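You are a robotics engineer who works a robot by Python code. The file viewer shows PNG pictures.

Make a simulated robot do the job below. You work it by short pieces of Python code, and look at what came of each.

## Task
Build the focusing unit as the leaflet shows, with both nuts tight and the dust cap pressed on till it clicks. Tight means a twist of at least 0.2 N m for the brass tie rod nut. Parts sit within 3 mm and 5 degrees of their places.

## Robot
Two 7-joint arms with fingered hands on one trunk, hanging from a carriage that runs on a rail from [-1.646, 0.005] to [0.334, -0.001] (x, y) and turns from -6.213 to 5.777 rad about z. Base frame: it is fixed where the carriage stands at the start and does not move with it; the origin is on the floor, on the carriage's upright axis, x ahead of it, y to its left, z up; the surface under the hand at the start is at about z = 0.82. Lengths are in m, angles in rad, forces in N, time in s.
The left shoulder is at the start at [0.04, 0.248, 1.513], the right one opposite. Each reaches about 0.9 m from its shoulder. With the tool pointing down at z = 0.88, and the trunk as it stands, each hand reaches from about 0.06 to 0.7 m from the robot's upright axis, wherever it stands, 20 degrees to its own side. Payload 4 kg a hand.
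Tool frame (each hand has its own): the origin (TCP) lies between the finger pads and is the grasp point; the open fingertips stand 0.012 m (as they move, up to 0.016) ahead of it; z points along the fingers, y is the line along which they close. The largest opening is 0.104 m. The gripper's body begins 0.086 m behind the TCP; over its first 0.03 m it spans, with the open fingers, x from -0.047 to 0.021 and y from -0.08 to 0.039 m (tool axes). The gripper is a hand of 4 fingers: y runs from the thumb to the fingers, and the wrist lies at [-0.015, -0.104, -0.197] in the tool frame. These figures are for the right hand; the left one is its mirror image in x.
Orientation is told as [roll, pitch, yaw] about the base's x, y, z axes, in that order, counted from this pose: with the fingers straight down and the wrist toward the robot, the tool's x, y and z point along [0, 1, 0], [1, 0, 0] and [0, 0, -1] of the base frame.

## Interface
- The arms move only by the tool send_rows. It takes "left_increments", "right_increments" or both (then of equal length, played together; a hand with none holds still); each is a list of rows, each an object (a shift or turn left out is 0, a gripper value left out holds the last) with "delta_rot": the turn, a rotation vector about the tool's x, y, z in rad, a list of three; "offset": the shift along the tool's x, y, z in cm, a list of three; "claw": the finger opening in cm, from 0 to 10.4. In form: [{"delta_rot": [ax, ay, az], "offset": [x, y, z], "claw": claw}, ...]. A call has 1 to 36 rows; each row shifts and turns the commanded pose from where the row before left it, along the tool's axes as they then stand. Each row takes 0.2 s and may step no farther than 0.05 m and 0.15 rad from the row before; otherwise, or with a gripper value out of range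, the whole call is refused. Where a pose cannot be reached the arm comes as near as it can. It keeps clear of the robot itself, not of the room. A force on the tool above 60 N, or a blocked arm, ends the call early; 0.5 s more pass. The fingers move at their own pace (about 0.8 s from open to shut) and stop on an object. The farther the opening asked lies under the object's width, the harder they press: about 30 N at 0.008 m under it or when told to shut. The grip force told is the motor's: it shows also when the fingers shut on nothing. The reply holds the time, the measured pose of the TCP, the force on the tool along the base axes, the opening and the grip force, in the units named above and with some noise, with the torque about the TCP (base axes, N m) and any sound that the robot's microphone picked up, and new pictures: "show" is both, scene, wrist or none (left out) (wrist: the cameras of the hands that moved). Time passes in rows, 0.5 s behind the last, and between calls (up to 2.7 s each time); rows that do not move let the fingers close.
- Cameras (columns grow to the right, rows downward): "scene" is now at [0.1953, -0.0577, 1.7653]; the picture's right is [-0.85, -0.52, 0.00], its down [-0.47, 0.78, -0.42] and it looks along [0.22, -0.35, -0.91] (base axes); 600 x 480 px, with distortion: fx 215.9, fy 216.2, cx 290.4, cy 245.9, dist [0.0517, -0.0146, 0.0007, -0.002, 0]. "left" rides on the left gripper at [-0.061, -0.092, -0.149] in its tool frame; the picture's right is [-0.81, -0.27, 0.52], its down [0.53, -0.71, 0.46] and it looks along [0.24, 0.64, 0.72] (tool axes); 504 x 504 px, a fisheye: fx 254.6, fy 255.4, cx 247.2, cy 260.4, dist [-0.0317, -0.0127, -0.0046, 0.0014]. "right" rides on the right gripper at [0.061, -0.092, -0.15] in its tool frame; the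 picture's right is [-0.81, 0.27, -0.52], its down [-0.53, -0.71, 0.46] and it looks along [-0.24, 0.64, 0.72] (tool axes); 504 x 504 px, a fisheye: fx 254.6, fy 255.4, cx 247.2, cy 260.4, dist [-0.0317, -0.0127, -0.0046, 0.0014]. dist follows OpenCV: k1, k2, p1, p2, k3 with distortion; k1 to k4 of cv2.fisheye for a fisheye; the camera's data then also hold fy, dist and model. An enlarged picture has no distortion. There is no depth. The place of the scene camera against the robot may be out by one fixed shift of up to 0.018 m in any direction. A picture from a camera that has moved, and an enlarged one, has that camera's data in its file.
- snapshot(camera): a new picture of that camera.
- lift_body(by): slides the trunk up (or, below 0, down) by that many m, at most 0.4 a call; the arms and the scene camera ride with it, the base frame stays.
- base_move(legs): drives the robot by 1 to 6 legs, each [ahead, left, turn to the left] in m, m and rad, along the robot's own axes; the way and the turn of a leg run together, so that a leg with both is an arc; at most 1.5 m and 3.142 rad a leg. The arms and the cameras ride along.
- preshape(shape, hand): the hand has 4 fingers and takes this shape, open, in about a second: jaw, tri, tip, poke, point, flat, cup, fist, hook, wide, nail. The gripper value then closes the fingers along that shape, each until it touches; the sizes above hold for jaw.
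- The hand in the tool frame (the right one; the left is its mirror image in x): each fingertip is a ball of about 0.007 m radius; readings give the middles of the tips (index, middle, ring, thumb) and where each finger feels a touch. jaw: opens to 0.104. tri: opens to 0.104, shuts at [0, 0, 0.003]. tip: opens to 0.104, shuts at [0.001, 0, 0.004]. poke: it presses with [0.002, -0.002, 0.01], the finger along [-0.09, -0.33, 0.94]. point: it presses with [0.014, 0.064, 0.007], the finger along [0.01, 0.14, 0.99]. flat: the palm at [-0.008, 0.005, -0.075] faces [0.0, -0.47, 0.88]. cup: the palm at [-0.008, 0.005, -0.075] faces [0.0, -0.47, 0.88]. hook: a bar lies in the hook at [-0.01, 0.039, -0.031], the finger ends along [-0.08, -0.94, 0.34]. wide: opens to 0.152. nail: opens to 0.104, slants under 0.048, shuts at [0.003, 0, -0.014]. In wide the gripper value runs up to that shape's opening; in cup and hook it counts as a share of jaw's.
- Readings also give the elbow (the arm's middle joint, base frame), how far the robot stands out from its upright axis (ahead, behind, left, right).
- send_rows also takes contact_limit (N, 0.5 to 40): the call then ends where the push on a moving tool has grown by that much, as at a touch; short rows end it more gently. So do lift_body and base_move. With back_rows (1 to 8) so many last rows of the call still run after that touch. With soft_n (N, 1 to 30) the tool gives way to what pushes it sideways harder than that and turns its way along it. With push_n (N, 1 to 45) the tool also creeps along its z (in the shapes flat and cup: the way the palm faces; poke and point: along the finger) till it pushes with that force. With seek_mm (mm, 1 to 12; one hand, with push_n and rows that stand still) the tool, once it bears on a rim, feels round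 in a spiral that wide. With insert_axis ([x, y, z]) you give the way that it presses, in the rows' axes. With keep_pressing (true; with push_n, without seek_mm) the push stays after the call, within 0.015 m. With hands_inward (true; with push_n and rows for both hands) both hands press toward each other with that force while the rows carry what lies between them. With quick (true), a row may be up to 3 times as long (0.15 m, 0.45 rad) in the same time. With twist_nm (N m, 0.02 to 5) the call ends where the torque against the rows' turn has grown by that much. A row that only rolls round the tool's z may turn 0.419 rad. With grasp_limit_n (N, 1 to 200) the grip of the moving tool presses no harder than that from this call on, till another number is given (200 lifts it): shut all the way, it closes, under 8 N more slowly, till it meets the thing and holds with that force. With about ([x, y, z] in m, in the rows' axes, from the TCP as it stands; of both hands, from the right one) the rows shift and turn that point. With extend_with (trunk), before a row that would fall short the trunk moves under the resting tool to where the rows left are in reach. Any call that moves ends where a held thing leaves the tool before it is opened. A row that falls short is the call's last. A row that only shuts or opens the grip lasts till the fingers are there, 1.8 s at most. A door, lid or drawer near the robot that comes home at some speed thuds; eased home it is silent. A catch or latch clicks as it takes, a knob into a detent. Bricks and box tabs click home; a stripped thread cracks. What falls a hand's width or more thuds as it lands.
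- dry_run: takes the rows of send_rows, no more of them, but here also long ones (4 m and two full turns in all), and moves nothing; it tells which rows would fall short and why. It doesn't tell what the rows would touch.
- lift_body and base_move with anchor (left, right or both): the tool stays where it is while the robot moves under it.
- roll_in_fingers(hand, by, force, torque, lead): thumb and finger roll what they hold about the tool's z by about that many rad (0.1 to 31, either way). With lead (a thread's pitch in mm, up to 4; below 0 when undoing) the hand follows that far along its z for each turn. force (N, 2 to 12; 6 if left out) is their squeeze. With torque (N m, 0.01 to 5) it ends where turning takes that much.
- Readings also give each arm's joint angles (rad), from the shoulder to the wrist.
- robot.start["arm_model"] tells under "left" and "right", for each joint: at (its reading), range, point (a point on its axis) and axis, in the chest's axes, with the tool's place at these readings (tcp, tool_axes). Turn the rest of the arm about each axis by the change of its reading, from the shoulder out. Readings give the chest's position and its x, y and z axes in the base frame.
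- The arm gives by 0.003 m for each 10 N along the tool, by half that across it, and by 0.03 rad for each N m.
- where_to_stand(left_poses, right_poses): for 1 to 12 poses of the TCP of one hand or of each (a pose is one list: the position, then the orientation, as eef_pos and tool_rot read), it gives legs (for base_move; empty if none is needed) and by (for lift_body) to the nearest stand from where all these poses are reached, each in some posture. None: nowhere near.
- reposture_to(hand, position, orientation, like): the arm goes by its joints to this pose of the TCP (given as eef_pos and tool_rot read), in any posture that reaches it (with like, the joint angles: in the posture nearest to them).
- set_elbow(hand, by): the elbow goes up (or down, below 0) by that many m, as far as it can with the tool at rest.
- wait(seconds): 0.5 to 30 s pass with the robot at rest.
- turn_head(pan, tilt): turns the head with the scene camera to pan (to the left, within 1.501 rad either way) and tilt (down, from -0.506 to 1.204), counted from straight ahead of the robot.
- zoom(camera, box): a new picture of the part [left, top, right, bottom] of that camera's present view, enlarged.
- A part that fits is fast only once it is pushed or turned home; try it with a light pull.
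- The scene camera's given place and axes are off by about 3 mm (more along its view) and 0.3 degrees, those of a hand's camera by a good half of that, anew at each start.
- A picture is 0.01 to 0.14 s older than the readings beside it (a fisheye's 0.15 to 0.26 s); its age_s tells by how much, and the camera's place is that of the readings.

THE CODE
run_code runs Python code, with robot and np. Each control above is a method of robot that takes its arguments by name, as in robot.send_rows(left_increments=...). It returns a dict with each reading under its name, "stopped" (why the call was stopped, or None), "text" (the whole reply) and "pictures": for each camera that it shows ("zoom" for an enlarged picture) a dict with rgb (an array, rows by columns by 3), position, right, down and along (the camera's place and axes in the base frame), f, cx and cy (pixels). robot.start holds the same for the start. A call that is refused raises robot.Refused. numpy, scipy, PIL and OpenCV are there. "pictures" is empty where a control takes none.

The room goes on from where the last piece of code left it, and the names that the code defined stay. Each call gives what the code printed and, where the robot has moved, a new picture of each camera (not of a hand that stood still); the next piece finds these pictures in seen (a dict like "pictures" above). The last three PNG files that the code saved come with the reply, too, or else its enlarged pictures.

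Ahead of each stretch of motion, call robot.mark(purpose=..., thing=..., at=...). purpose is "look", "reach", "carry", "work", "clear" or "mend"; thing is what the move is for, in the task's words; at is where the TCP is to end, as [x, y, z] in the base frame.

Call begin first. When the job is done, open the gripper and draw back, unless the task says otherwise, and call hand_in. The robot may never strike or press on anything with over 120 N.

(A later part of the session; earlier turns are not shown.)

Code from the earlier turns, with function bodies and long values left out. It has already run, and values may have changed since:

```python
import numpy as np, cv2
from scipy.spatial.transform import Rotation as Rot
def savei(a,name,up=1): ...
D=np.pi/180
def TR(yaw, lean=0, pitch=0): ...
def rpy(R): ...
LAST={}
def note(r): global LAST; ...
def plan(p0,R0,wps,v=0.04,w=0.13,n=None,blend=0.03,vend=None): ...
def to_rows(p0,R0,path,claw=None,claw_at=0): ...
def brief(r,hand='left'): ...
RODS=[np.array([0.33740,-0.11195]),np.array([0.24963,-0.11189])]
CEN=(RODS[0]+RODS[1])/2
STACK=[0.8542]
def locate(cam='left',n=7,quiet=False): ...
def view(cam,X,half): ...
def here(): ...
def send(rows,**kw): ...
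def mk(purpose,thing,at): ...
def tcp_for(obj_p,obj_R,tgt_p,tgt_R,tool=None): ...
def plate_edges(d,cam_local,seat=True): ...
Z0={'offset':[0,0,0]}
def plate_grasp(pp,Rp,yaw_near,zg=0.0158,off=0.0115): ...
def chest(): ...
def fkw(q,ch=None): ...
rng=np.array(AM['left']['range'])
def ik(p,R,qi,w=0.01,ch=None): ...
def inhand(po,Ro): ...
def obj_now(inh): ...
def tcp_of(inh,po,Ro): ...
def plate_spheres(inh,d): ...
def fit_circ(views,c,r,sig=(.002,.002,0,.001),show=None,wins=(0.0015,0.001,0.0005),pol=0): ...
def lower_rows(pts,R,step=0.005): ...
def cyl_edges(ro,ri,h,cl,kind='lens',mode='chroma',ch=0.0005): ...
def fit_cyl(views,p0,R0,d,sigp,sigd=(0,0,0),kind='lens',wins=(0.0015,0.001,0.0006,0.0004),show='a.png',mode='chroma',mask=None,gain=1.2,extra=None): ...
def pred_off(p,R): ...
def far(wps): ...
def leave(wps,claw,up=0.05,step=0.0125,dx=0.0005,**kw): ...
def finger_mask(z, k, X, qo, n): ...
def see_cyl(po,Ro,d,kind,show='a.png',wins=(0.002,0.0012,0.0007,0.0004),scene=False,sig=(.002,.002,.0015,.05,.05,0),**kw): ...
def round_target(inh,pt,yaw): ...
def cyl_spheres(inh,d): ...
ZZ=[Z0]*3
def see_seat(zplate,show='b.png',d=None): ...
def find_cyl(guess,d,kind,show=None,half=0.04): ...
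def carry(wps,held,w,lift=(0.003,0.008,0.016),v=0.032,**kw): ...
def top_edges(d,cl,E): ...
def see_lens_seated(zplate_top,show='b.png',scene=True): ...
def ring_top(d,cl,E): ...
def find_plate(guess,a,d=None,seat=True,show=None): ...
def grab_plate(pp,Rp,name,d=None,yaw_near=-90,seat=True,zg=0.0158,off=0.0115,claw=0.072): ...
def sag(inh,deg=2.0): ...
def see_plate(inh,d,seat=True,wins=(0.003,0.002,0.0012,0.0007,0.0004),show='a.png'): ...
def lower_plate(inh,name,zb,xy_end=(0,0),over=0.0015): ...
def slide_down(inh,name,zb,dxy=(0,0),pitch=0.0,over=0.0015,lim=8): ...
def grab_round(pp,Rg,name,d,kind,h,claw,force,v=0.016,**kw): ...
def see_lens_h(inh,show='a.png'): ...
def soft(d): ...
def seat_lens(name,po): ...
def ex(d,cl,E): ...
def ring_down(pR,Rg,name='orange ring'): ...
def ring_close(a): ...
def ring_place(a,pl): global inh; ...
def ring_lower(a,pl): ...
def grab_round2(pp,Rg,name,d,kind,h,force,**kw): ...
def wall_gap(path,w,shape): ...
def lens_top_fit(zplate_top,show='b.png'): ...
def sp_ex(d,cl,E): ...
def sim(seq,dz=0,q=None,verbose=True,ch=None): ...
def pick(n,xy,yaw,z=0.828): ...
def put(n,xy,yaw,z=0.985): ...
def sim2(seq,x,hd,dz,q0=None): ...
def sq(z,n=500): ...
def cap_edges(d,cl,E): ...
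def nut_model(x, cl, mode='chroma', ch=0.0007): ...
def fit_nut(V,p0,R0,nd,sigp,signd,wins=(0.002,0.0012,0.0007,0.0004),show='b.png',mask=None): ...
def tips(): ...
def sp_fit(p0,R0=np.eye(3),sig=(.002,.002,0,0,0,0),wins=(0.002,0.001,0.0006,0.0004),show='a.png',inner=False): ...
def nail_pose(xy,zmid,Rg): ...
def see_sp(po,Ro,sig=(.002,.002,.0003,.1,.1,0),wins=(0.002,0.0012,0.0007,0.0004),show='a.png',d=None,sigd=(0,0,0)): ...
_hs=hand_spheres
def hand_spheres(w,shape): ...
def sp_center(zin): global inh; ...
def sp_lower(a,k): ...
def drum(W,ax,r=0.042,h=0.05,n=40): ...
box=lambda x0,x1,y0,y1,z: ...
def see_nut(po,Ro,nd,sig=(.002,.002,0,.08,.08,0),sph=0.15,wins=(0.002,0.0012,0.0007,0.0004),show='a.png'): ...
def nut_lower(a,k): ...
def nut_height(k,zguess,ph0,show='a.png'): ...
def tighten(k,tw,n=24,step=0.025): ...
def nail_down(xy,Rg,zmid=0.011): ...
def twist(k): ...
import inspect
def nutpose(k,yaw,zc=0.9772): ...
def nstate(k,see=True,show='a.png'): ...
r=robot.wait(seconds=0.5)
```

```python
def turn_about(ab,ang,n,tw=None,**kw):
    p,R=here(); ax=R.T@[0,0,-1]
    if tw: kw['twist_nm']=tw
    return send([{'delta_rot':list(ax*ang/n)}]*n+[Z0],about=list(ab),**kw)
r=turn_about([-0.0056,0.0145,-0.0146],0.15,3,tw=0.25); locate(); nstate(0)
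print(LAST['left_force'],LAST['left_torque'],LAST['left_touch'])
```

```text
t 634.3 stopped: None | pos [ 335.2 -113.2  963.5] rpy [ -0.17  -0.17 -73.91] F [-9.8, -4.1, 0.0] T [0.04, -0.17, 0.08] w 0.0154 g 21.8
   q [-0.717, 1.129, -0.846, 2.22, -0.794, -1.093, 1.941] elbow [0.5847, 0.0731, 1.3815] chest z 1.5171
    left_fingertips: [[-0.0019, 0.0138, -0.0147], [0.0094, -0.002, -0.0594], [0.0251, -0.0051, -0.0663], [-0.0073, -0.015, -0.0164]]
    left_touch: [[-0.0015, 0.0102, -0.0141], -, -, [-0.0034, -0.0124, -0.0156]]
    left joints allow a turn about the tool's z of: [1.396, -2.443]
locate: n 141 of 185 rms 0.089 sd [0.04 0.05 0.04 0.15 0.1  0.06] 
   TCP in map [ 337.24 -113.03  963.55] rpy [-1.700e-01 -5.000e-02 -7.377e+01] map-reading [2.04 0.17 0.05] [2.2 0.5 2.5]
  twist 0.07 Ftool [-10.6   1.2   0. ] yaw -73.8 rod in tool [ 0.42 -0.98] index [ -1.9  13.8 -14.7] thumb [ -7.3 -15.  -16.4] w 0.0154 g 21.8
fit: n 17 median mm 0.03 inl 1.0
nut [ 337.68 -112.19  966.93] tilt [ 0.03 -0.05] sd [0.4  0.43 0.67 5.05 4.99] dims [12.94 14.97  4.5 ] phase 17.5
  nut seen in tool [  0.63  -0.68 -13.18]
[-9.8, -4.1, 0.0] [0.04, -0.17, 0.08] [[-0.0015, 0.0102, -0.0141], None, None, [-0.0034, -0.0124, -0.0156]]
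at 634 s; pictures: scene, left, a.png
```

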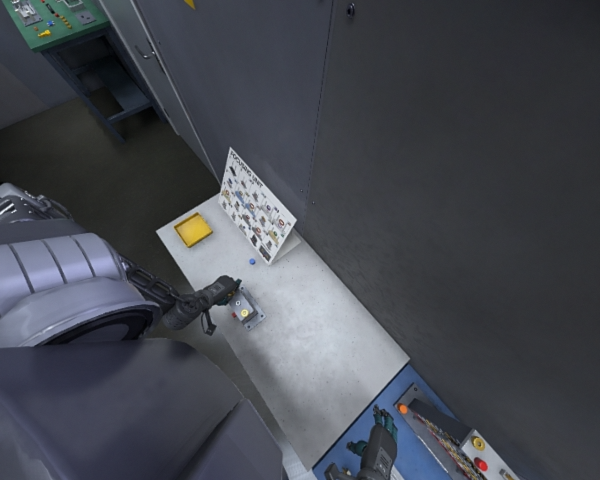

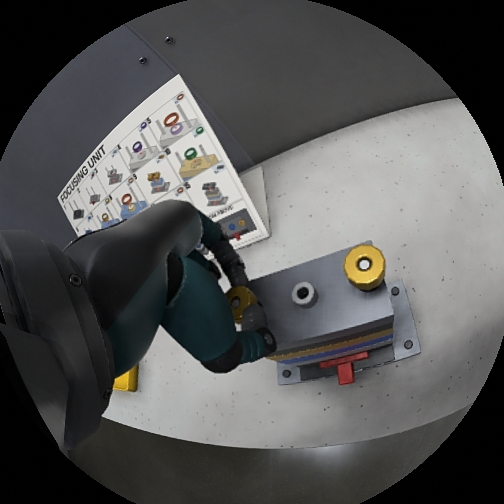

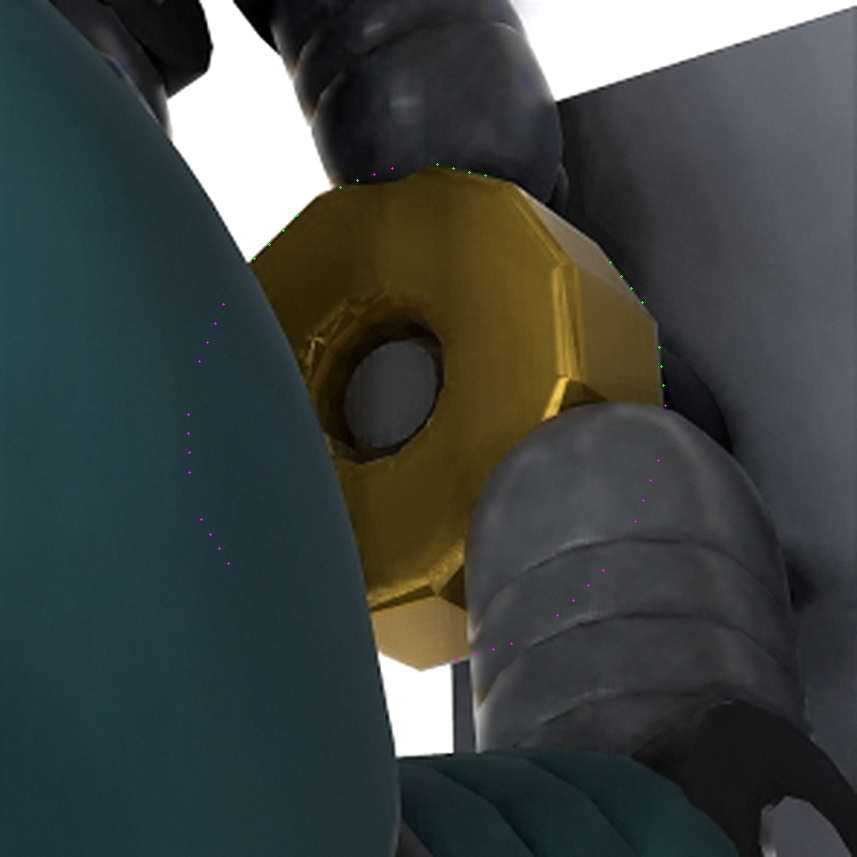

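```python
print(np.round(TR(-90),2)); print(np.round(TR(-90,30),2)); print(np.round(TR(-90,0,30),2))
for j in robot.start['arm_model']['left']['joints'] if isinstance(robot.start['arm_model']['left'],dict) and 'joints' in robot.start['arm_model']['left'] else [robot.start['arm_model']['left']]: print(j)
```

```text
[[ 1.  0.  0.]
 [ 0. -1.  0.]
 [ 0.  0. -1.]]
[[ 0.87  0.    0.5 ]
 [ 0.   -1.    0.  ]
 [ 0.5   0.   -0.87]]
[[ 1.    0.   -0.  ]
 [ 0.   -0.87  0.5 ]
 [ 0.   -0.5  -0.87]]
{'at': [0.66445, 0.11414, -1.15646, 1.82143, 0.0637, -1.72421, 1.16832], 'range': [[-1.15192, 2.96706], [-0.40143, 2.56563], [-2.56563, 2.56563], [0.03491, 2.51327], [-2.86234, 2.86234], [-2.00713, 2.00713], [-3.00197, 3.00197]], 'point': [[0.04, 0.1765, 0.0], [0.04, 0.2483, 0.0], [0.0996, 0.2594, -0.0761], [0.2505, 0.2572, -0.2487], [0.2961, 0.1514, -0.2308], [0.3481, -0.0659, -0.1459], [0.3812, -0.0659, -0.1898]], 'axis': [[0.0, -1.0, 0.0], [0.7872, 0.0, 0.6166], [-0.6126, -0.1138, 0.7821], [-0.6924, -0.3999, -0.6005], [-0.2173, 0.9093, -0.3549], [-0.7348, -0.3918, -0.5537], [-0.6018, -0.0001, 0.7986]], 'slides': [False, False, False, False, False, False, False], 'tcp': [0.4525, -0.0809, -0.3432], 'tool_axes': [[-0.0001, 1.0, 0.0], [1.0, 0.0001, 0.0], [0.0, 0.0, -1.0]]}
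at 634 s; pictures: none, as the robot has not moved
```

```python
q0=np.array(LAST['left_joint angles']); ch=chest()
def track(seq,q,ch,p=None,R=None):
    if p is None: p,R,_=fkw(q,ch)
    out=[]
    for p1,R1 in seq:
        rv=Rot.from_matrix(R.T@R1).as_rotvec(); n=max(1,int(max(np.linalg.norm(p1-p)/0.05,np.linalg.norm(rv)/0.25)))
        for t in np.arange(1,n+1)/n: q,e=ik(p+(p1-p)*t,R@Rot.from_rotvec(rv*t).as_matrix(),q,ch=ch)
        p,R=p1,R1; out.append((q.copy(),e,fkw(q,ch)[2][3]))
    return out
for k in (0,1):
  for lean in (-45,-60,45,60):
    print('nut',k,'lean',lean)
    for yaw in (-10,-40,-70,-100,-130):
        q,e,el=track([(np.r_[RODS[k],0.977],TR(yaw,lean))],q0,ch)[0]
        print('   ',yaw,np.round(q,2),'err',round(e,3),'elbow',np.round(el,2),'margin',round(np.minimum(q-rng[:,0],rng[:,1]-q).min(),2))
```

```text
nut 0 lean -45
    -10 [-1.15  0.36 -0.35  2.03 -1.43 -0.96  3.  ] err 0.135 elbow [0.4  0.25 1.36] margin 0.0
    -40 [-1.15  0.78 -0.4   2.06 -1.43 -0.8   3.  ] err 0.176 elbow [0.52 0.19 1.39] margin 0.0
    -70 [-1.15  1.09 -0.36  2.07 -1.52 -0.54  3.  ] err 0.289 elbow [0.58 0.12 1.42] margin 0.0
    -100 [-0.41  1.45 -1.1   2.08 -1.57 -0.42  3.  ] err 0.483 elbow [0.62 0.   1.45] margin 0.0
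    -130 [ 1.14  1.37 -2.57  2.08 -1.72 -0.14  3.  ] err 0.616 elbow [ 0.62 -0.07  1.46] margin 0.0
nut 0 lean -60
    -10 [-1.15  0.25 -0.29  2.04 -1.49 -0.87  3.  ] err 0.569 elbow [0.36 0.25 1.36] margin 0.0
    -40 [-1.15  0.69 -0.34  2.06 -1.45 -0.71  3.  ] err 0.545 elbow [0.49 0.2  1.39] margin 0.0
    -70 [-1.15  0.97 -0.27  2.08 -1.47 -0.36  3.  ] err 0.58 elbow [0.56 0.14 1.41] margin 0.0
    -100 [-0.95  0.66  0.07  1.64 -0.82  0.96  2.03] err 0.0 elbow [0.5  0.17 1.34] margin 0.2
    -130 [-0.01  1.25 -1.21  1.56 -0.33  0.92  1.69] err 0.0 elbow [ 0.6  -0.02  1.39] margin 0.96
nut 0 lean 45
    -10 [-0.55 -0.08 -0.22  1.9  -0.94 -2.01  1.16] err 0.0 elbow [0.27 0.11 1.23] margin 0.0
    -40 [-0.53  0.35 -0.65  1.96 -0.81 -2.01  1.21] err 0.0 elbow [0.39 0.11 1.24] margin 0.0
    -70 [-0.49  0.62 -0.97  2.03 -0.88 -1.85  1.16] err 0.0 elbow [0.47 0.1  1.26] margin 0.16
    -100 [-0.58  0.82 -1.05  2.07 -1.12 -1.52  1.06] err 0.0 elbow [0.52 0.1  1.31] margin 0.45
    -130 [-0.64  1.05 -1.08  2.07 -1.35 -1.17  1.05] err 0.0 elbow [0.57 0.08 1.36] margin 0.44
nut 0 lean 60
    -10 [-0.44 -0.27 -0.07  1.69 -1.21 -2.01  0.93] err 0.0 elbow [0.21 0.07 1.22] margin 0.0
    -40 [-0.52  0.1  -0.52  1.77 -1.1  -2.01  0.93] err 0.0 elbow [0.32 0.11 1.22] margin 0.0
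    -70 [-0.41  0.49 -1.01  1.84 -0.99 -2.01  0.99] err 0.0 elbow [0.43 0.08 1.24] margin 0.0
    -100 [-0.53  0.68 -1.09  1.9  -1.27 -1.68  0.92] err 0.0 elbow [0.48 0.11 1.28] margin 0.33
    -130 [-0.61  0.91 -1.12  1.91 -1.53 -1.34  0.96] err 0.0 elbow [0.54 0.1  1.33] margin 0.54
nut 1 lean -45
    -10 [-1.07  0.25 -0.54  1.95 -1.57 -1.08  3.  ] err 0.084 elbow [0.36 0.24 1.34] margin 0.0
    -40 [-1.03  0.66 -0.61  2.   -1.57 -0.88  3.  ] err 0.05 elbow [0.48 0.2  1.36] margin 0.0
    -70 [-0.84  1.04 -0.76  2.04 -1.57 -0.66  3.  ] err 0.094 elbow [0.57 0.1  1.38] margin 0.0
    -100 [ 0.01  1.31 -1.55  2.06 -1.57 -0.47  3.  ] err 0.212 elbow [ 0.61 -0.02  1.4 ] margin 0.0
    -130 [-0.47  1.17 -0.71  1.91 -0.9   0.49  2.01] err 0.0 elbow [0.59 0.03 1.38] margin 0.6
nut 1 lean -60
    -10 [-1.02  0.29 -0.59  1.96 -1.57 -1.14  3.  ] err 0.513 elbow [0.37 0.23 1.33] margin 0.0
    -40 [-1.02  0.64 -0.6   2.02 -1.57 -0.85  3.  ] err 0.415 elbow [0.48 0.2  1.35] margin 0.0
    -70 [-0.96  0.95 -0.58  2.07 -1.57 -0.51  3.  ] err 0.453 elbow [0.55 0.13 1.38] margin 0.0
    -100 [-0.69  1.19 -0.71  2.09 -1.57 -0.13  3.  ] err 0.6 elbow [0.59 0.06 1.39] margin 0.0
    -130 [-0.47  1.   -0.6   1.7  -0.87  0.86  2.07] err 0.0 elbow [0.57 0.05 1.34] margin 0.68
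nut 1 lean 45
    -10 [-0.56 -0.28 -0.31  1.79 -1.12 -2.01  1.24] err 0.0 elbow [0.2  0.11 1.24] margin 0.0
    -40 [-0.54  0.08 -0.7   1.83 -1.04 -2.01  1.16] err 0.0 elbow [0.3  0.12 1.23] margin 0.0
    -70 [-0.44  0.38 -1.06  1.9  -1.02 -1.93  1.09] err 0.0 elbow [0.39 0.09 1.23] margin 0.08
    -100 [-0.52  0.58 -1.14  1.97 -1.2  -1.59  0.93] err 0.0 elbow [0.45 0.11 1.26] margin 0.41
    -130 [-0.57  0.82 -1.17  2.04 -1.35 -1.22  0.85] err 0.0 elbow [0.52 0.1  1.31] margin 0.47
nut 1 lean 60
    -10 [-0.47 -0.4  -0.18  1.62 -1.29 -2.01  1.05] err 0.071 elbow [0.17 0.07 1.24] margin 0.0
    -40 [-0.52 -0.14 -0.55  1.62 -1.3  -2.01  0.96] err 0.0 elbow [0.24 0.1  1.23] margin 0.0
    -70 [-0.43  0.22 -1.    1.69 -1.19 -2.01  0.91] err 0.0 elbow [0.35 0.09 1.22] margin 0.0
    -100 [-0.48  0.45 -1.17  1.78 -1.35 -1.74  0.82] err 0.0 elbow [0.41 0.11 1.24] margin 0.27
    -130 [-0.55  0.69 -1.21  1.86 -1.55 -1.37  0.8 ] err 0.0 elbow [0.48 0.11 1.28] margin 0.6
at 634 s; pictures: none, as the robot has not moved
```

```python
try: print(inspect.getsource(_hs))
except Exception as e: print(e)
for sh in ('tri','tip'):
    try:
        C,Rr=hand_spheres(0.03,sh); print(sh); print(np.round(np.c_[C,Rr]*1000).astype(int).tolist())
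    except Exception as e: print(sh,e)
print(STACK)
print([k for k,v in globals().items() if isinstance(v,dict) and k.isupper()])
for k in (0,1):
    o=track([(np.r_[RODS[k],0.977],TR(y,60)) for y in (-110,-130,-150,-170)],q0,ch)
    for q,e,el in o: print(k,np.round(q,2),round(e,3),np.round(el,2))
s=robot.snapshot(camera='scene'); print(s['pictures']['scene']['position'])
```

```text
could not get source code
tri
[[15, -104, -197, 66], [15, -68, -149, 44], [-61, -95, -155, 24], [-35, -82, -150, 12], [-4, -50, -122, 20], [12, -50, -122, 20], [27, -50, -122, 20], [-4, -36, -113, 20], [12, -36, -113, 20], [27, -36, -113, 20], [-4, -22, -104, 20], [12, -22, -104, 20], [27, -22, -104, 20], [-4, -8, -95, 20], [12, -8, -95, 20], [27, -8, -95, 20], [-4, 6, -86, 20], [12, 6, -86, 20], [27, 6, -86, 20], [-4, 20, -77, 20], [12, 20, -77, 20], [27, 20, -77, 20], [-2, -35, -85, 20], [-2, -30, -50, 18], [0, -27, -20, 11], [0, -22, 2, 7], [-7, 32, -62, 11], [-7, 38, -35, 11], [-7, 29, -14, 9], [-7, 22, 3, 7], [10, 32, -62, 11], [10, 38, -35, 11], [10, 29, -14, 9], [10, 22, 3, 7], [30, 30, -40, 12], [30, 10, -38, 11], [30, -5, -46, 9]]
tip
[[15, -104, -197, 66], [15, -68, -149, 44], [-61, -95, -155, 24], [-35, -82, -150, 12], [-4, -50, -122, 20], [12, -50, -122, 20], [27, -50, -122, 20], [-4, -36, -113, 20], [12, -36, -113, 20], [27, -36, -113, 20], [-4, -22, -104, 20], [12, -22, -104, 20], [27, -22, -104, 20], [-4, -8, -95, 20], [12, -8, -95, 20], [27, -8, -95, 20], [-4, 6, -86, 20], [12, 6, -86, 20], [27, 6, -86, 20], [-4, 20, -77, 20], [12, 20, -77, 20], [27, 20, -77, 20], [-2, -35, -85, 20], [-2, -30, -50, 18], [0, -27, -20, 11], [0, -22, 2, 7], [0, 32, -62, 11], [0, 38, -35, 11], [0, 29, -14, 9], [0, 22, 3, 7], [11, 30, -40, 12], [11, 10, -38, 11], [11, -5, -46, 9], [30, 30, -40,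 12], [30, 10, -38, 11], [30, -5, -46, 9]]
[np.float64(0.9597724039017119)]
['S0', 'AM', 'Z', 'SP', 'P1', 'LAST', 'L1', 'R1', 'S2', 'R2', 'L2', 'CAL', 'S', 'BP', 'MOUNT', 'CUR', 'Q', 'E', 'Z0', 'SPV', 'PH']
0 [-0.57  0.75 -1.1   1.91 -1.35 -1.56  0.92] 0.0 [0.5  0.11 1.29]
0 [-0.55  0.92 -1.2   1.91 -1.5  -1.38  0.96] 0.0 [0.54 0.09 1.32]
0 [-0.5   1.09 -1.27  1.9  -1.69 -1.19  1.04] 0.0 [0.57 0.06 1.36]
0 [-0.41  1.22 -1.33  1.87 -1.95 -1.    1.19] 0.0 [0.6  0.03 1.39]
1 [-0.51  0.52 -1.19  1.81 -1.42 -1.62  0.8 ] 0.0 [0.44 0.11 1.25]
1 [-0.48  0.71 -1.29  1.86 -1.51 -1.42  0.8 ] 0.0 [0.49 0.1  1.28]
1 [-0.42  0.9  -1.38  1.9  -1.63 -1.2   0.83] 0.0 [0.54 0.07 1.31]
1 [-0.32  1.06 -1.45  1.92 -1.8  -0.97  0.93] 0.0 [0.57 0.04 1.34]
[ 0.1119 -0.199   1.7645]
at 634 s; pictures: none, as the robot has not moved
```

```python
def dcyl(X,c,r,z0,z1):
    dr=np.hypot(X[:,0]-c[0],X[:,1]-c[1])-r; dz=np.maximum(X[:,2]-z1,z0-X[:,2])
    return np.where((dr>0)&(dz>0),np.hypot(dr,dz),np.maximum(dr,dz))
def dbx(X,c,h):
    d=np.abs(X-c)-h; return np.linalg.norm(np.maximum(d,0),axis=1)+np.minimum(d.max(1),0)
def gaps(p,R,w,shape):
    C,Rr=hand_spheres(w,shape); X=p+C@R.T; o={}
    for nm,d in (('plate',dbx(X,np.r_[CEN[:2],0.89],np.array([0.06,0.031,0.0698]))),('nozzle',dcyl(X,CEN,0.0085,0.95,0.970)),('A',dcyl(X,RODS[0],0.013,0.96,0.9825)),('B',dcyl(X,RODS[1],0.013,0.96,0.9825))):
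        g=d-Rr; i=g.argmin(); o[nm]=(round(g[i]*1000),int(i))
    return o
PT=np.array([-0.001,0,0.003])
def leanpose(k,yaw,lean=60,zc=0.9775,pt=None):
    R=TR(yaw,lean); return np.r_[RODS[k],zc]-R@(PT if pt is None else pt),R
for k in (0,1):
    for yaw in (-100,-115,-130,-145,-160,-175):
        print(k,yaw,gaps(*leanpose(k,yaw),0.036,'tip'))
```

```text
0 -100 {'plate': (12, 29), 'nozzle': (25, 28), 'A': (5, 25), 'B': (13, 19)}
0 -115 {'plate': (12, 29), 'nozzle': (17, 28), 'A': (5, 25), 'B': (13, 19)}
0 -130 {'plate': (12, 29), 'nozzle': (11, 28), 'A': (5, 25), 'B': (19, 27)}
0 -145 {'plate': (12, 29), 'nozzle': (8, 28), 'A': (5, 25), 'B': (17, 27)}
0 -160 {'plate': (12, 29), 'nozzle': (8, 28), 'A': (5, 25), 'B': (22, 27)}
0 -175 {'plate': (12, 29), 'nozzle': (7, 29), 'A': (5, 25), 'B': (32, 27)}
1 -100 {'plate': (12, 29), 'nozzle': (32, 25), 'A': (67, 25), 'B': (5, 25)}
1 -115 {'plate': (12, 29), 'nozzle': (26, 25), 'A': (61, 25), 'B': (5, 25)}
1 -130 {'plate': (12, 29), 'nozzle': (20, 25), 'A': (55, 25), 'B': (5, 25)}
1 -145 {'plate': (12, 29), 'nozzle': (14, 25), 'A': (49, 25), 'B': (5, 25)}
1 -160 {'plate': (12, 25), 'nozzle': (9, 25), 'A': (45, 25), 'B': (5, 25)}
1 -175 {'plate': (12, 25), 'nozzle': (7, 25), 'A': (41, 24), 'B': (5, 25)}
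at 634 s; pictures: none, as the robot has not moved
```

```python
pg,Rg=leanpose(0,-122)
p,R=here(); p0=p-R@np.array([-0.002,0,0])
hov=pg+[0,0,0.028]
first=[(p+[0,0,h],R) for h in (0.004,0.013,0.025)]
path=first+plan(first[-1][0],R,[(np.r_[hov[:2],1.012],TR(-100,30)),(hov,Rg)],v=0.02,w=0.13)
print(len(path)); 
for a,b in path: print(np.round(a*1000,1),np.round(rpy(b)/D),gaps(a,b,0.038,'nail'))
rows=[{'claw':3.8}]+to_rows(p,R,path)+ZZ
print(robot.dry_run(left_increments=rows)['text'])
```

```text
15
[ 337.2 -113.   967.6] [ -0.  -0. -74.] {'plate': (15, 29), 'nozzle': (29, 25), 'A': (6, 25), 'B': (60, 23)}
[ 337.2 -113.   976.6] [ -0.  -0. -74.] {'plate': (24, 29), 'nozzle': (33, 25), 'A': (8, 25), 'B': (62, 25)}
[ 337.2 -113.   988.6] [ -0.  -0. -74.] {'plate': (36, 29), 'nozzle': (40, 25), 'A': (17, 25), 'B': (65, 25)}
[ 337.1 -112.8  990.7] [  3.  -1. -76.] {'plate': (38, 25), 'nozzle': (42, 25), 'A': (19, 25), 'B': (66, 25)}
[ 336.8 -112.4  994.9] [  8.  -1. -81.] {'plate': (42, 25), 'nozzle': (45, 25), 'A': (23, 25), 'B': (68, 25)}
[ 336.5 -112.   999.2] [ 14.  -2. -86.] {'plate': (46, 25), 'nozzle': (48, 25), 'A': (26, 25), 'B': (70, 25)}
[ 336.2 -111.6 1003.5] [ 19.  -2. -90.] {'plate': (49, 25), 'nozzle': (52, 25), 'A': (30, 25), 'B': (72, 29)}
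[ 335.9 -111.3 1007.5] [ 25.  -1. -95.] {'plate': (53, 25), 'nozzle': (53, 29), 'A': (33, 25), 'B': (70, 29)}
[ 335.7 -111.  1010. ] [  30.   -1. -100.] {'plate': (55, 25), 'nozzle': (52, 29), 'A': (35, 29), 'B': (68, 29)}
[ 335.6 -110.9 1010.9] [  36.   -1. -104.] {'plate': (54, 25), 'nozzle': (51, 29), 'A': (35, 25), 'B': (65, 29)}
[ 335.6 -110.8 1010.4] [  42.   -1. -109.] {'plate': (53, 25), 'nozzle': (48, 29), 'A': (34, 25), 'B': (60, 28)}
[ 335.6 -110.8 1009.6] [  48.   -1. -113.] {'plate': (51, 25), 'nozzle': (45, 29), 'A': (32, 25), 'B': (54, 28)}
[ 335.6 -110.8 1008.8] [  54.   -1. -117.] {'plate': (49, 25), 'nozzle': (42, 29), 'A': (30, 25), 'B': (48, 27)}
[ 335.6 -110.8 1008.1] [  58.   -0. -121.] {'plate': (47, 25), 'nozzle': (40, 29), 'A': (29, 25), 'B': (42, 27)}
[ 335.6 -110.8 1007.9] [  60.    0. -122.] {'plate': (47, 29), 'nozzle': (38, 29), 'A': (29, 29), 'B': (40, 27)}
every row is in reach
left fingertips at the last pose, as now bent (base frame): [[0.319, -0.113, 1.012], [0.3, -0.082, 1.044], [0.303, -0.081, 1.062], [0.332, -0.087, 1.009]]
at 634 s; pictures: scene
```

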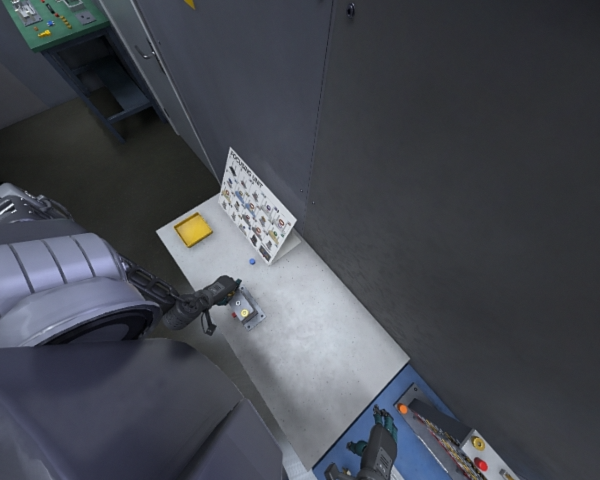

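```python
mk('mend','brass tie rod nut (left)',hov)
r=send(rows)
r=robot.preshape(shape='tip',hand='left'); note(r); brief(r)
try: locate()
except Exception as e: print('locate failed',e)
z=view('scene',np.r_[RODS[0],0.985],0.07); savei(z['rgb'],'a.png')
s=robot.snapshot(camera='left'); savei(s['pictures']['left']['rgb'],'b.png',2)
print(LAST['left_force'],LAST['left_torque'],LAST.get('left_mean force'))
```

```text
t 639.6 stopped: None | pos [ 338.  -110.3 1007.7] rpy [  60.39    0.34 -122.21] F [-0.4, -0.2, -0.5] T [-0.03, 0.01, -0.02] w 0.0377 g 0.1
   q [-0.63, 0.901, -1.124, 2.023, -1.459, -1.463, 0.881] elbow [0.5382, 0.1053, 1.3268] chest z 1.5154
    left_mean force: [-0.04, -0.2, -0.31]
    left_fingertips: [[-0.0007, 0.0265, -0.0127], [0.0093, -0.004, -0.047], [0.0246, -0.007, -0.0561], [-0.0015, -0.0267, -0.0148]]
    left joints allow a turn about the tool's z of: [2.269, -2.443]
t 640.5 stopped: None | pos [ 338.1 -110.2 1007.8] rpy [  60.28    0.34 -122.21] F [-0.6, 1.2, -0.7] T [-0.01, -0.03, 0.0] w 0.0949 g 0.0
   q [-0.63, 0.901, -1.124, 2.023, -1.459, -1.463, 0.881] elbow [0.5382, 0.1053, 1.3268] chest z 1.5154
    left_fingertips: [[0.0, 0.0558, 0.0036], [0.0093, -0.004, -0.047], [0.0246, -0.007, -0.0561], [-0.0015, -0.0583, 0.002]]
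locate: n 145 of 187 rms 0.085 sd [0.04 0.03 0.03 0.09 0.05 0.07] 
   TCP in map [ 339.11 -110.29 1008.03] rpy [  60.24    0.44 -122.13] map-reading [ 1.01 -0.09  0.23] [ 1.7 -0.3  1.4]
[-0.6, 1.2, -0.7] [-0.01, -0.03, 0.0] None
at 641 s; pictures: scene, left, a.png, b.png
```

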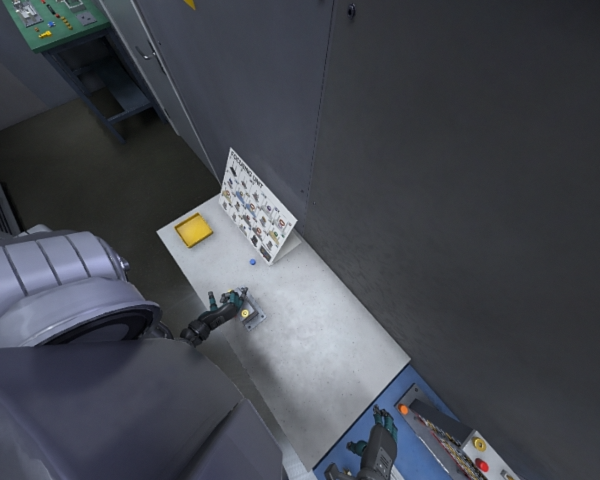

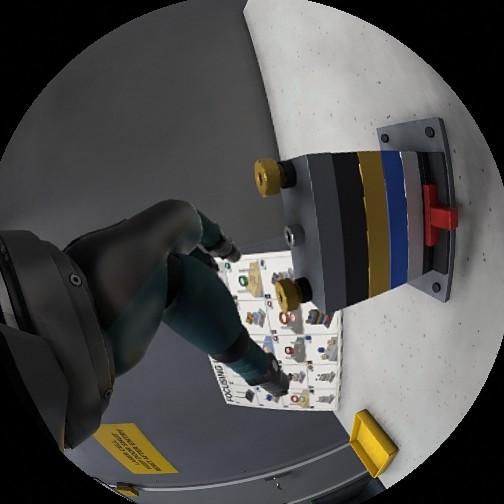

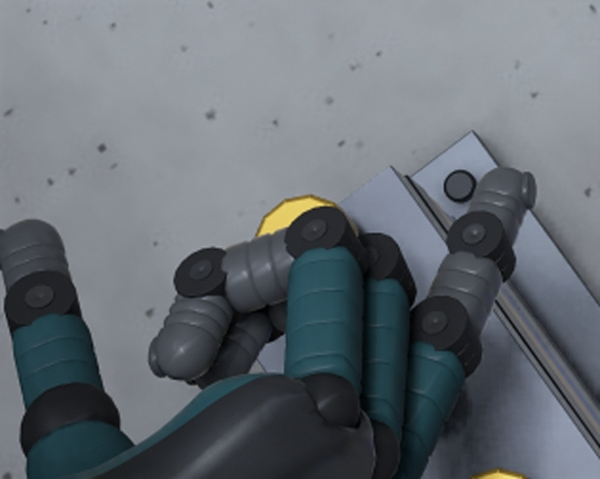

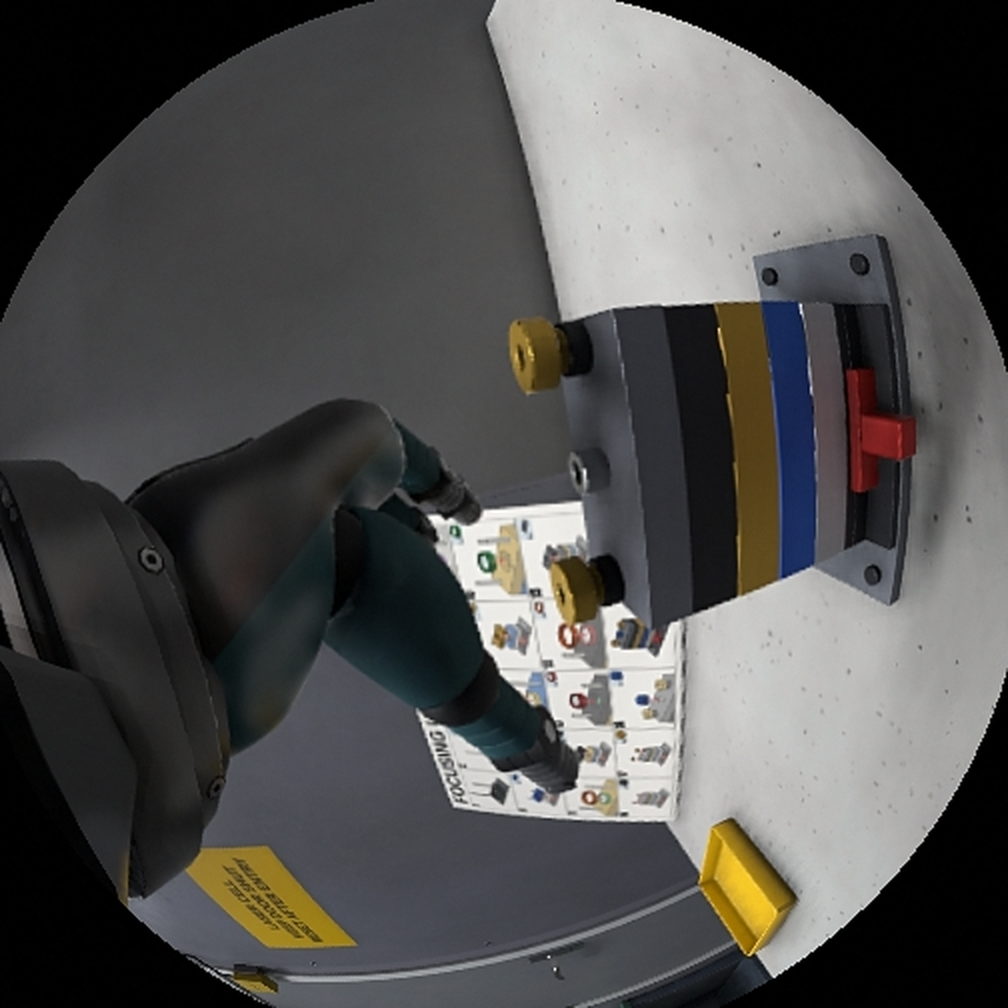

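```python
zs=[view('left',np.r_[RODS[0],0.971],0.02),view('left',np.r_[RODS[1],0.971],0.02),view('left',np.r_[CEN[:2],0.965],0.016)]
ZNOZ=[zs[2]]
for z,n in zip(zs,'abc'): savei(np.clip(np.rot90(np.asarray(z['rgb']),-1)*1.3,0,255).astype(np.uint8),n+'.png')
```

```text
at 641 s; pictures: a.png, b.png, c.png
```

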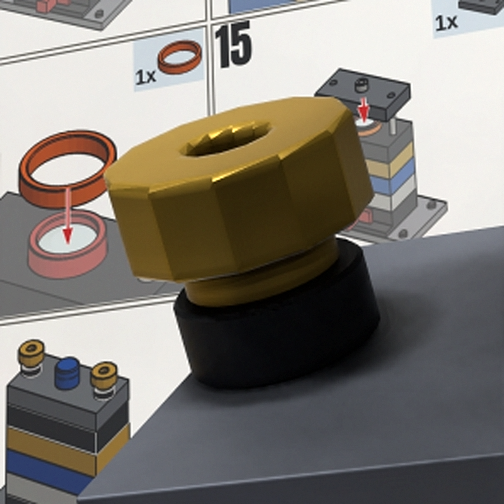

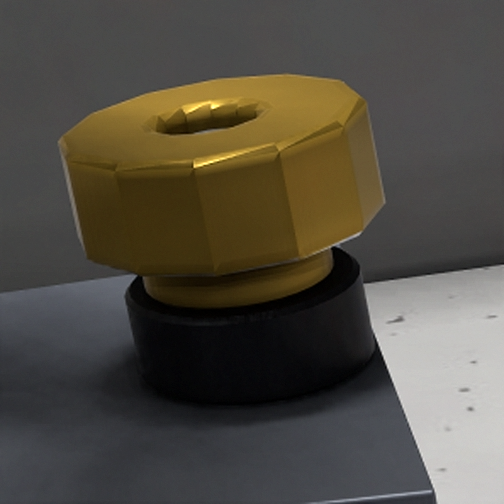

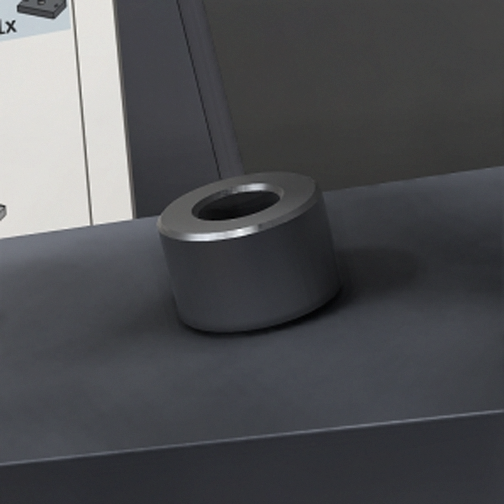

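```python
pg,Rg=leanpose(0,-122,zc=0.977)
p,R=here(); pm=np.r_[p[:2]+soft(pg-p)[:2],pg[2]]
rows=lower_rows([(pm+[0,0,0.02],0.004),(pm+[0,0,0.004],0.008),(pm,0.004)],Rg); rows[0]['claw']=3.6
mk('reach','brass tie rod nut (left)',pg)
r=send(rows+ZZ); locate()
p,R=here(); t=np.array(LAST['left_fingertips']); print('to go',np.round((pg-p)*1000,2),'nut in tool',np.round(R.T@(np.r_[RODS[0],0.977]-p)*1000,2))
print('tips rel nut',np.round((p+t[[0,3]]@R.T-np.r_[RODS[0],0.977])*1000,1))
z=view('scene',np.r_[RODS[0],0.978],0.045); savei(z['rgb'],'a.png')
z=view('left',np.r_[RODS[0],0.976],0.035); savei(np.clip(np.rot90(np.asarray(z['rgb']),-1)*1.4,0,255).astype(np.uint8),'b.png',1.6)
```

```text
t 643.1 stopped: None | pos [ 335.6 -109.5  978.4] rpy [  60.1    -0.17 -122.15] F [0.2, 0.3, 0.0] T [0.01, 0.02, 0.03] w 0.0359 g 0.1
   q [-0.583, 0.845, -1.145, 1.913, -1.463, -1.447, 0.934] elbow [0.5251, 0.1026, 1.3129] chest z 1.5154
    left_mean force: [0.02, -0.09, 0.13]
    left_fingertips: [[0.0003, 0.0243, 0.0035], [0.0093, -0.004, -0.047], [0.0246, -0.0068, -0.055], [0.0003, -0.0262, 0.0031]]
    left joints allow a turn about the tool's z of: [2.269, -2.269]
locate: n 84 of 114 rms 0.053 sd [0.06 0.05 0.05 0.17 0.07 0.12] 
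   TCP in map [ 335.52 -110.4   979.49] rpy [ 6.0180e+01 -7.0000e-02 -1.2211e+02] map-reading [-0.08 -0.9   1.09] [ 0.7 -2.   0.7]
to go [ 0.1  -0.43 -0.13] nut in tool [-0.96  0.31  3.33]
tips rel nut [[-12.1 -20.7   1. ]
 [ 14.5  22.2   1.2]]
at 643 s; pictures: scene, left, a.png, b.png
```

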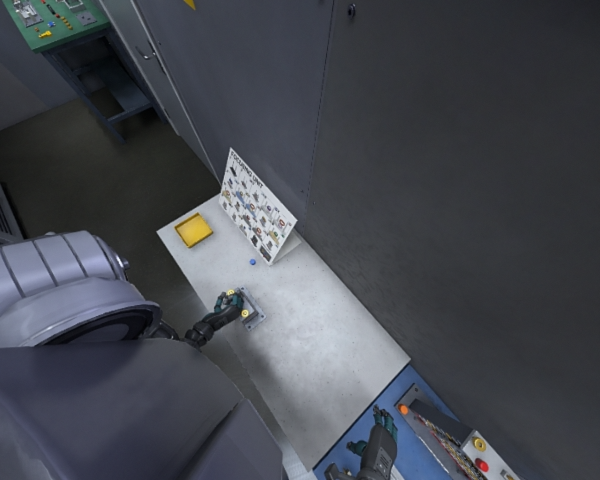

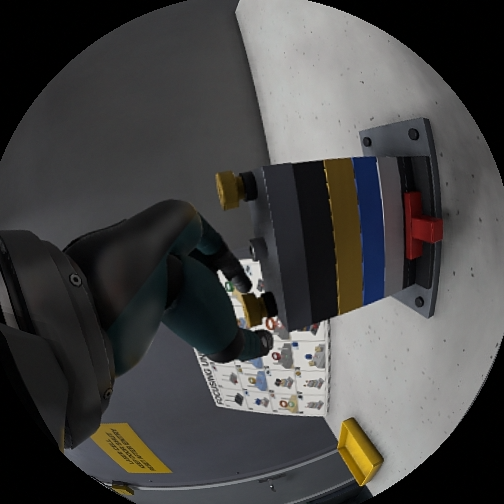

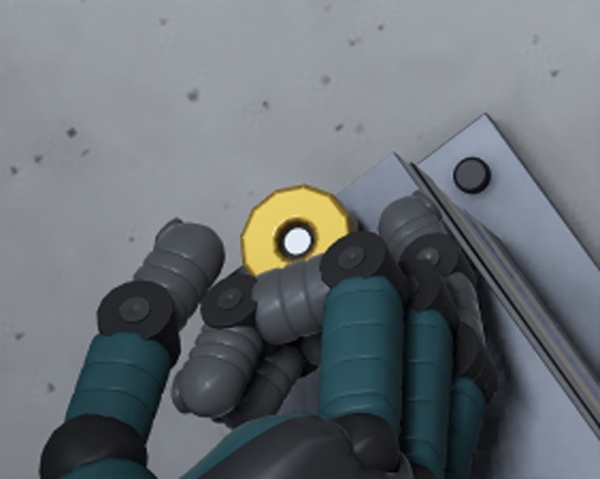

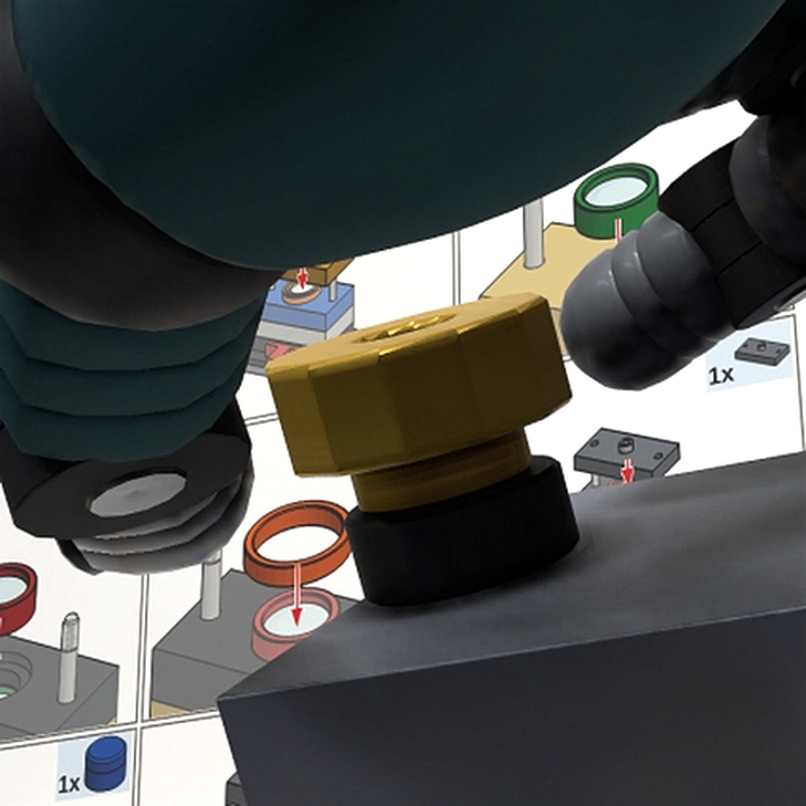

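```python
def lstate(k,see=True,show='b.png'):
    p,R=here(); F=np.array(LAST['left_force']); t=np.array(LAST['left_fingertips']); c=np.r_[RODS[k],0.977]
    y=R[:,1].copy(); y[2]=0; y/=np.linalg.norm(y); f=np.cross([0,0,1],y)
    rel=lambda v:np.round(np.array([v@f,v@y,v[2]]),1)
    print('  TWIST',twist(k),'F(fwd,y,up)',rel(F),'yaw',round(np.arctan2(y[1],y[0])/D,1),'index',rel((p+R@t[0]-c)*1000),'thumb',rel((p+R@t[3]-c)*1000),'w',LAST['left_width'],'g',LAST['left_gripper_force'])
    tc=LAST.get('left_touch')
    if tc: print('  touch',[None if a is None else rel((p+R@np.array(a)-c)*1000) for a in tc])
    if see:
        z=view('scene',np.r_[RODS[k],0.978],0.045); savei(z['rgb'],'a.png')
        z=view('left',np.r_[RODS[k],0.976],0.028); savei(np.clip(np.rot90(np.asarray(z['rgb']),-1)*1.4,0,255).astype(np.uint8),show,1.4)
mk('work','brass tie rod nut (left)',pg)
r=send([{'claw':0.0},Z0],grasp_limit_n=10); lstate(0,False)
r=send([{'claw':0.0},Z0,Z0],grasp_limit_n=28); locate(); lstate(0)
```

```text
t 645.0 stopped: None | pos [ 335.7 -109.8  978.6] rpy [  60.1    -0.29 -122.27] F [-0.4, -2.0, 0.6] T [-0.06, -0.02, -0.05] w 0.0189 g 10.0
   q [-0.583, 0.845, -1.145, 1.913, -1.464, -1.447, 0.935] elbow [0.5242, 0.1007, 1.3156] chest z 1.5154
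    left_mean force: [-0.51, -1.01, 0.31]
    left_fingertips: [[-0.0003, 0.0161, 0.0038], [0.0078, -0.0033, -0.0548], [0.0254, -0.0074, -0.063], [0.0005, -0.0181, 0.0035]]
    left_touch: [[-0.001, 0.0123, 0.0045], -, -, [0.0003, -0.0127, 0.0023]]
    left joints allow a turn about the tool's z of: [2.269, -2.269]
  TWIST -0.046 F(fwd,y,up) [0.7 1.9 0.6] yaw -122.2 index [ 1.  16.   0.6] thumb [  1.1 -18.2   1.3] w 0.0189 g 10.0
  touch [array([ 1.2, 12.2, -0.4]), None, None, array([ -0. , -12.8,   1.8])]
t 645.8 stopped: None | pos [ 335.8 -109.7  978.5] rpy [  60.1    -0.17 -122.27] F [-0.8, -1.8, 0.2] T [-0.01, 0.0, -0.08] w 0.0158 g 28.3
   q [-0.583, 0.846, -1.145, 1.913, -1.464, -1.445, 0.935] elbow [0.5251, 0.1015, 1.3113] chest z 1.5154
    left_mean force: [-0.81, -1.93, 0.16]
    left_fingertips: [[-0.0002, 0.0161, 0.0039], [0.0082, -0.0023, -0.0586], [0.0254, -0.005, -0.0646], [0.0003, -0.0168, 0.0022]]
    left_touch: [[-0.0001, 0.0116, 0.0043], -, -, [0.0005, -0.012, 0.002]]
    left joints allow a turn about the tool's z of: [2.269, -2.269]
locate: n 128 of 165 rms 0.086 sd [0.04 0.02 0.04 0.09 0.04 0.08] 
   TCP in map [ 335.75 -110.8   979.5 ] rpy [  60.19   -0.16 -122.23] map-reading [-0.05 -1.1   1.  ] [-0.7 -1.4  0.7]
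  TWIST -0.076 F(fwd,y,up) [0.3 1.9 0.2] yaw -122.2 index [ 1.3 16.   0.4] thumb [  0.  -16.9   1.6] w 0.0158 g 28.3
  touch [array([ 1.7, 11.5,  0.3]), None, None, array([ -0. , -12.1,   1.9])]
at 646 s; pictures: scene, left, a.png, b.png
```

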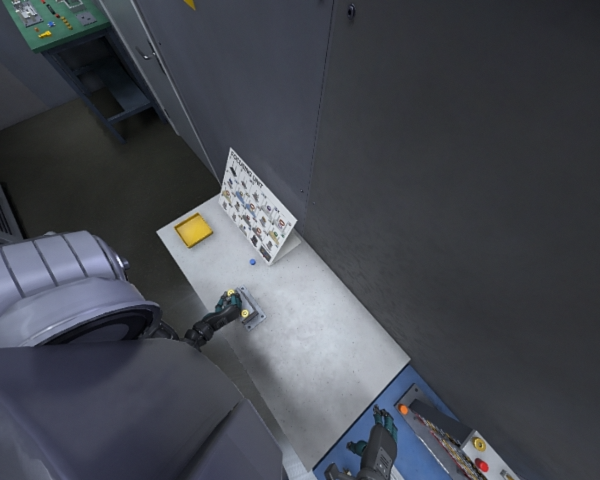

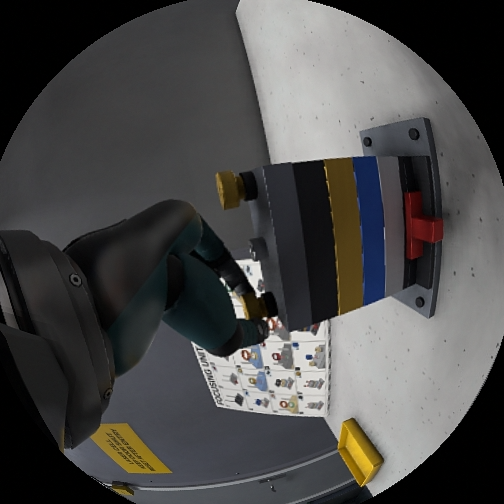

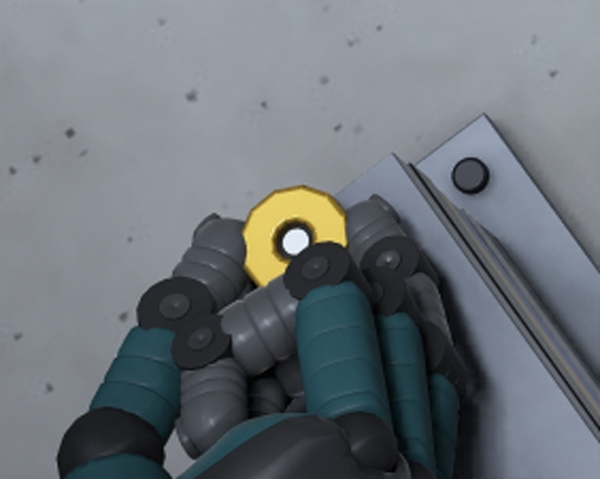

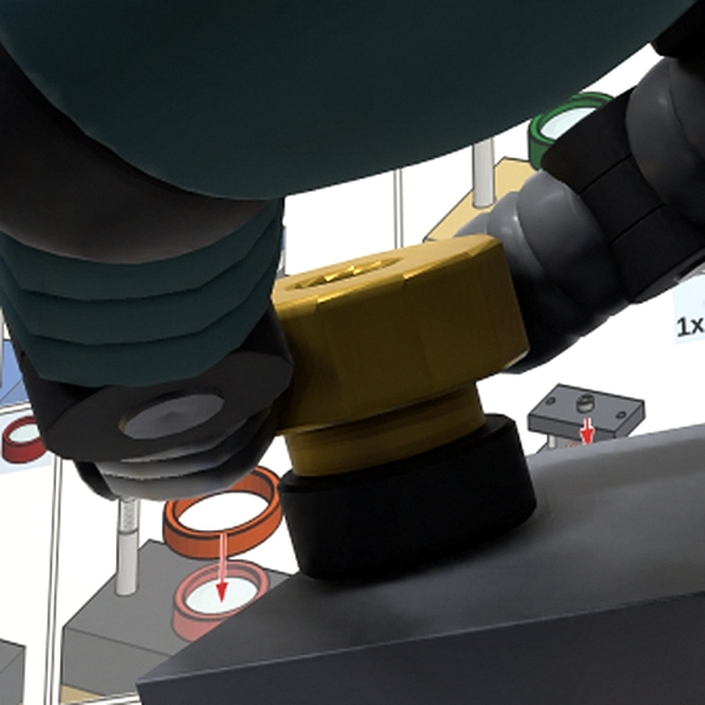

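```python
def turn_rod(k,ang,n,tw):
    p,R=here(); return turn_about(R.T@(np.r_[RODS[k],p[2]]-p),ang,n,tw)
r=turn_rod(0,0.24,8,0.35); locate(); lstate(0); print([l for l in r['text'].split('\n') if 'sound' in l or 'heard' in l or 'stop' in l])
```

```text
t 648.1 stopped: None | pos [ 338.1 -109.   979.5] rpy [ 6.028e+01  6.000e-02 -1.351e+02] F [-1.6, -1.6, 0.6] T [0.03, -0.03, 0.19] w 0.0159 g 28.0
   q [-0.565, 0.96, -1.197, 1.915, -1.564, -1.328, 0.97] elbow [0.5507, 0.0867, 1.3322] chest z 1.5154
    left_fingertips: [[-0.0002, 0.0161, 0.0039], [0.0078, -0.0029, -0.0588], [0.0254, -0.005, -0.0646], [-0.0026, -0.0152, 0.0025]]
    left_touch: [[-0.0002, 0.0129, 0.0037], -, -, [-0.0014, -0.0106, 0.0024]]
    left joints allow a turn about the tool's z of: [2.443, -2.269]
locate: n 131 of 167 rms 0.098 sd [0.04 0.02 0.03 0.08 0.04 0.08] 
   TCP in map [ 337.07 -109.91  979.96] rpy [  60.31    0.14 -135.07] map-reading [-1.03 -0.91  0.46] [ 0.6 -1.5  0.6]
  TWIST 0.194 F(fwd,y,up) [0.  2.3 0.6] yaw -135.1 index [ 1.6 14.9  0.8] thumb [ -0.8 -16.4  -0.5] w 0.0159 g 28.0
  touch [array([ 1.4, 11.7,  0.9]), None, None, array([ -0.3, -11.8,   0.6])]
[]
at 648 s; pictures: scene, left, a.png, b.png
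```

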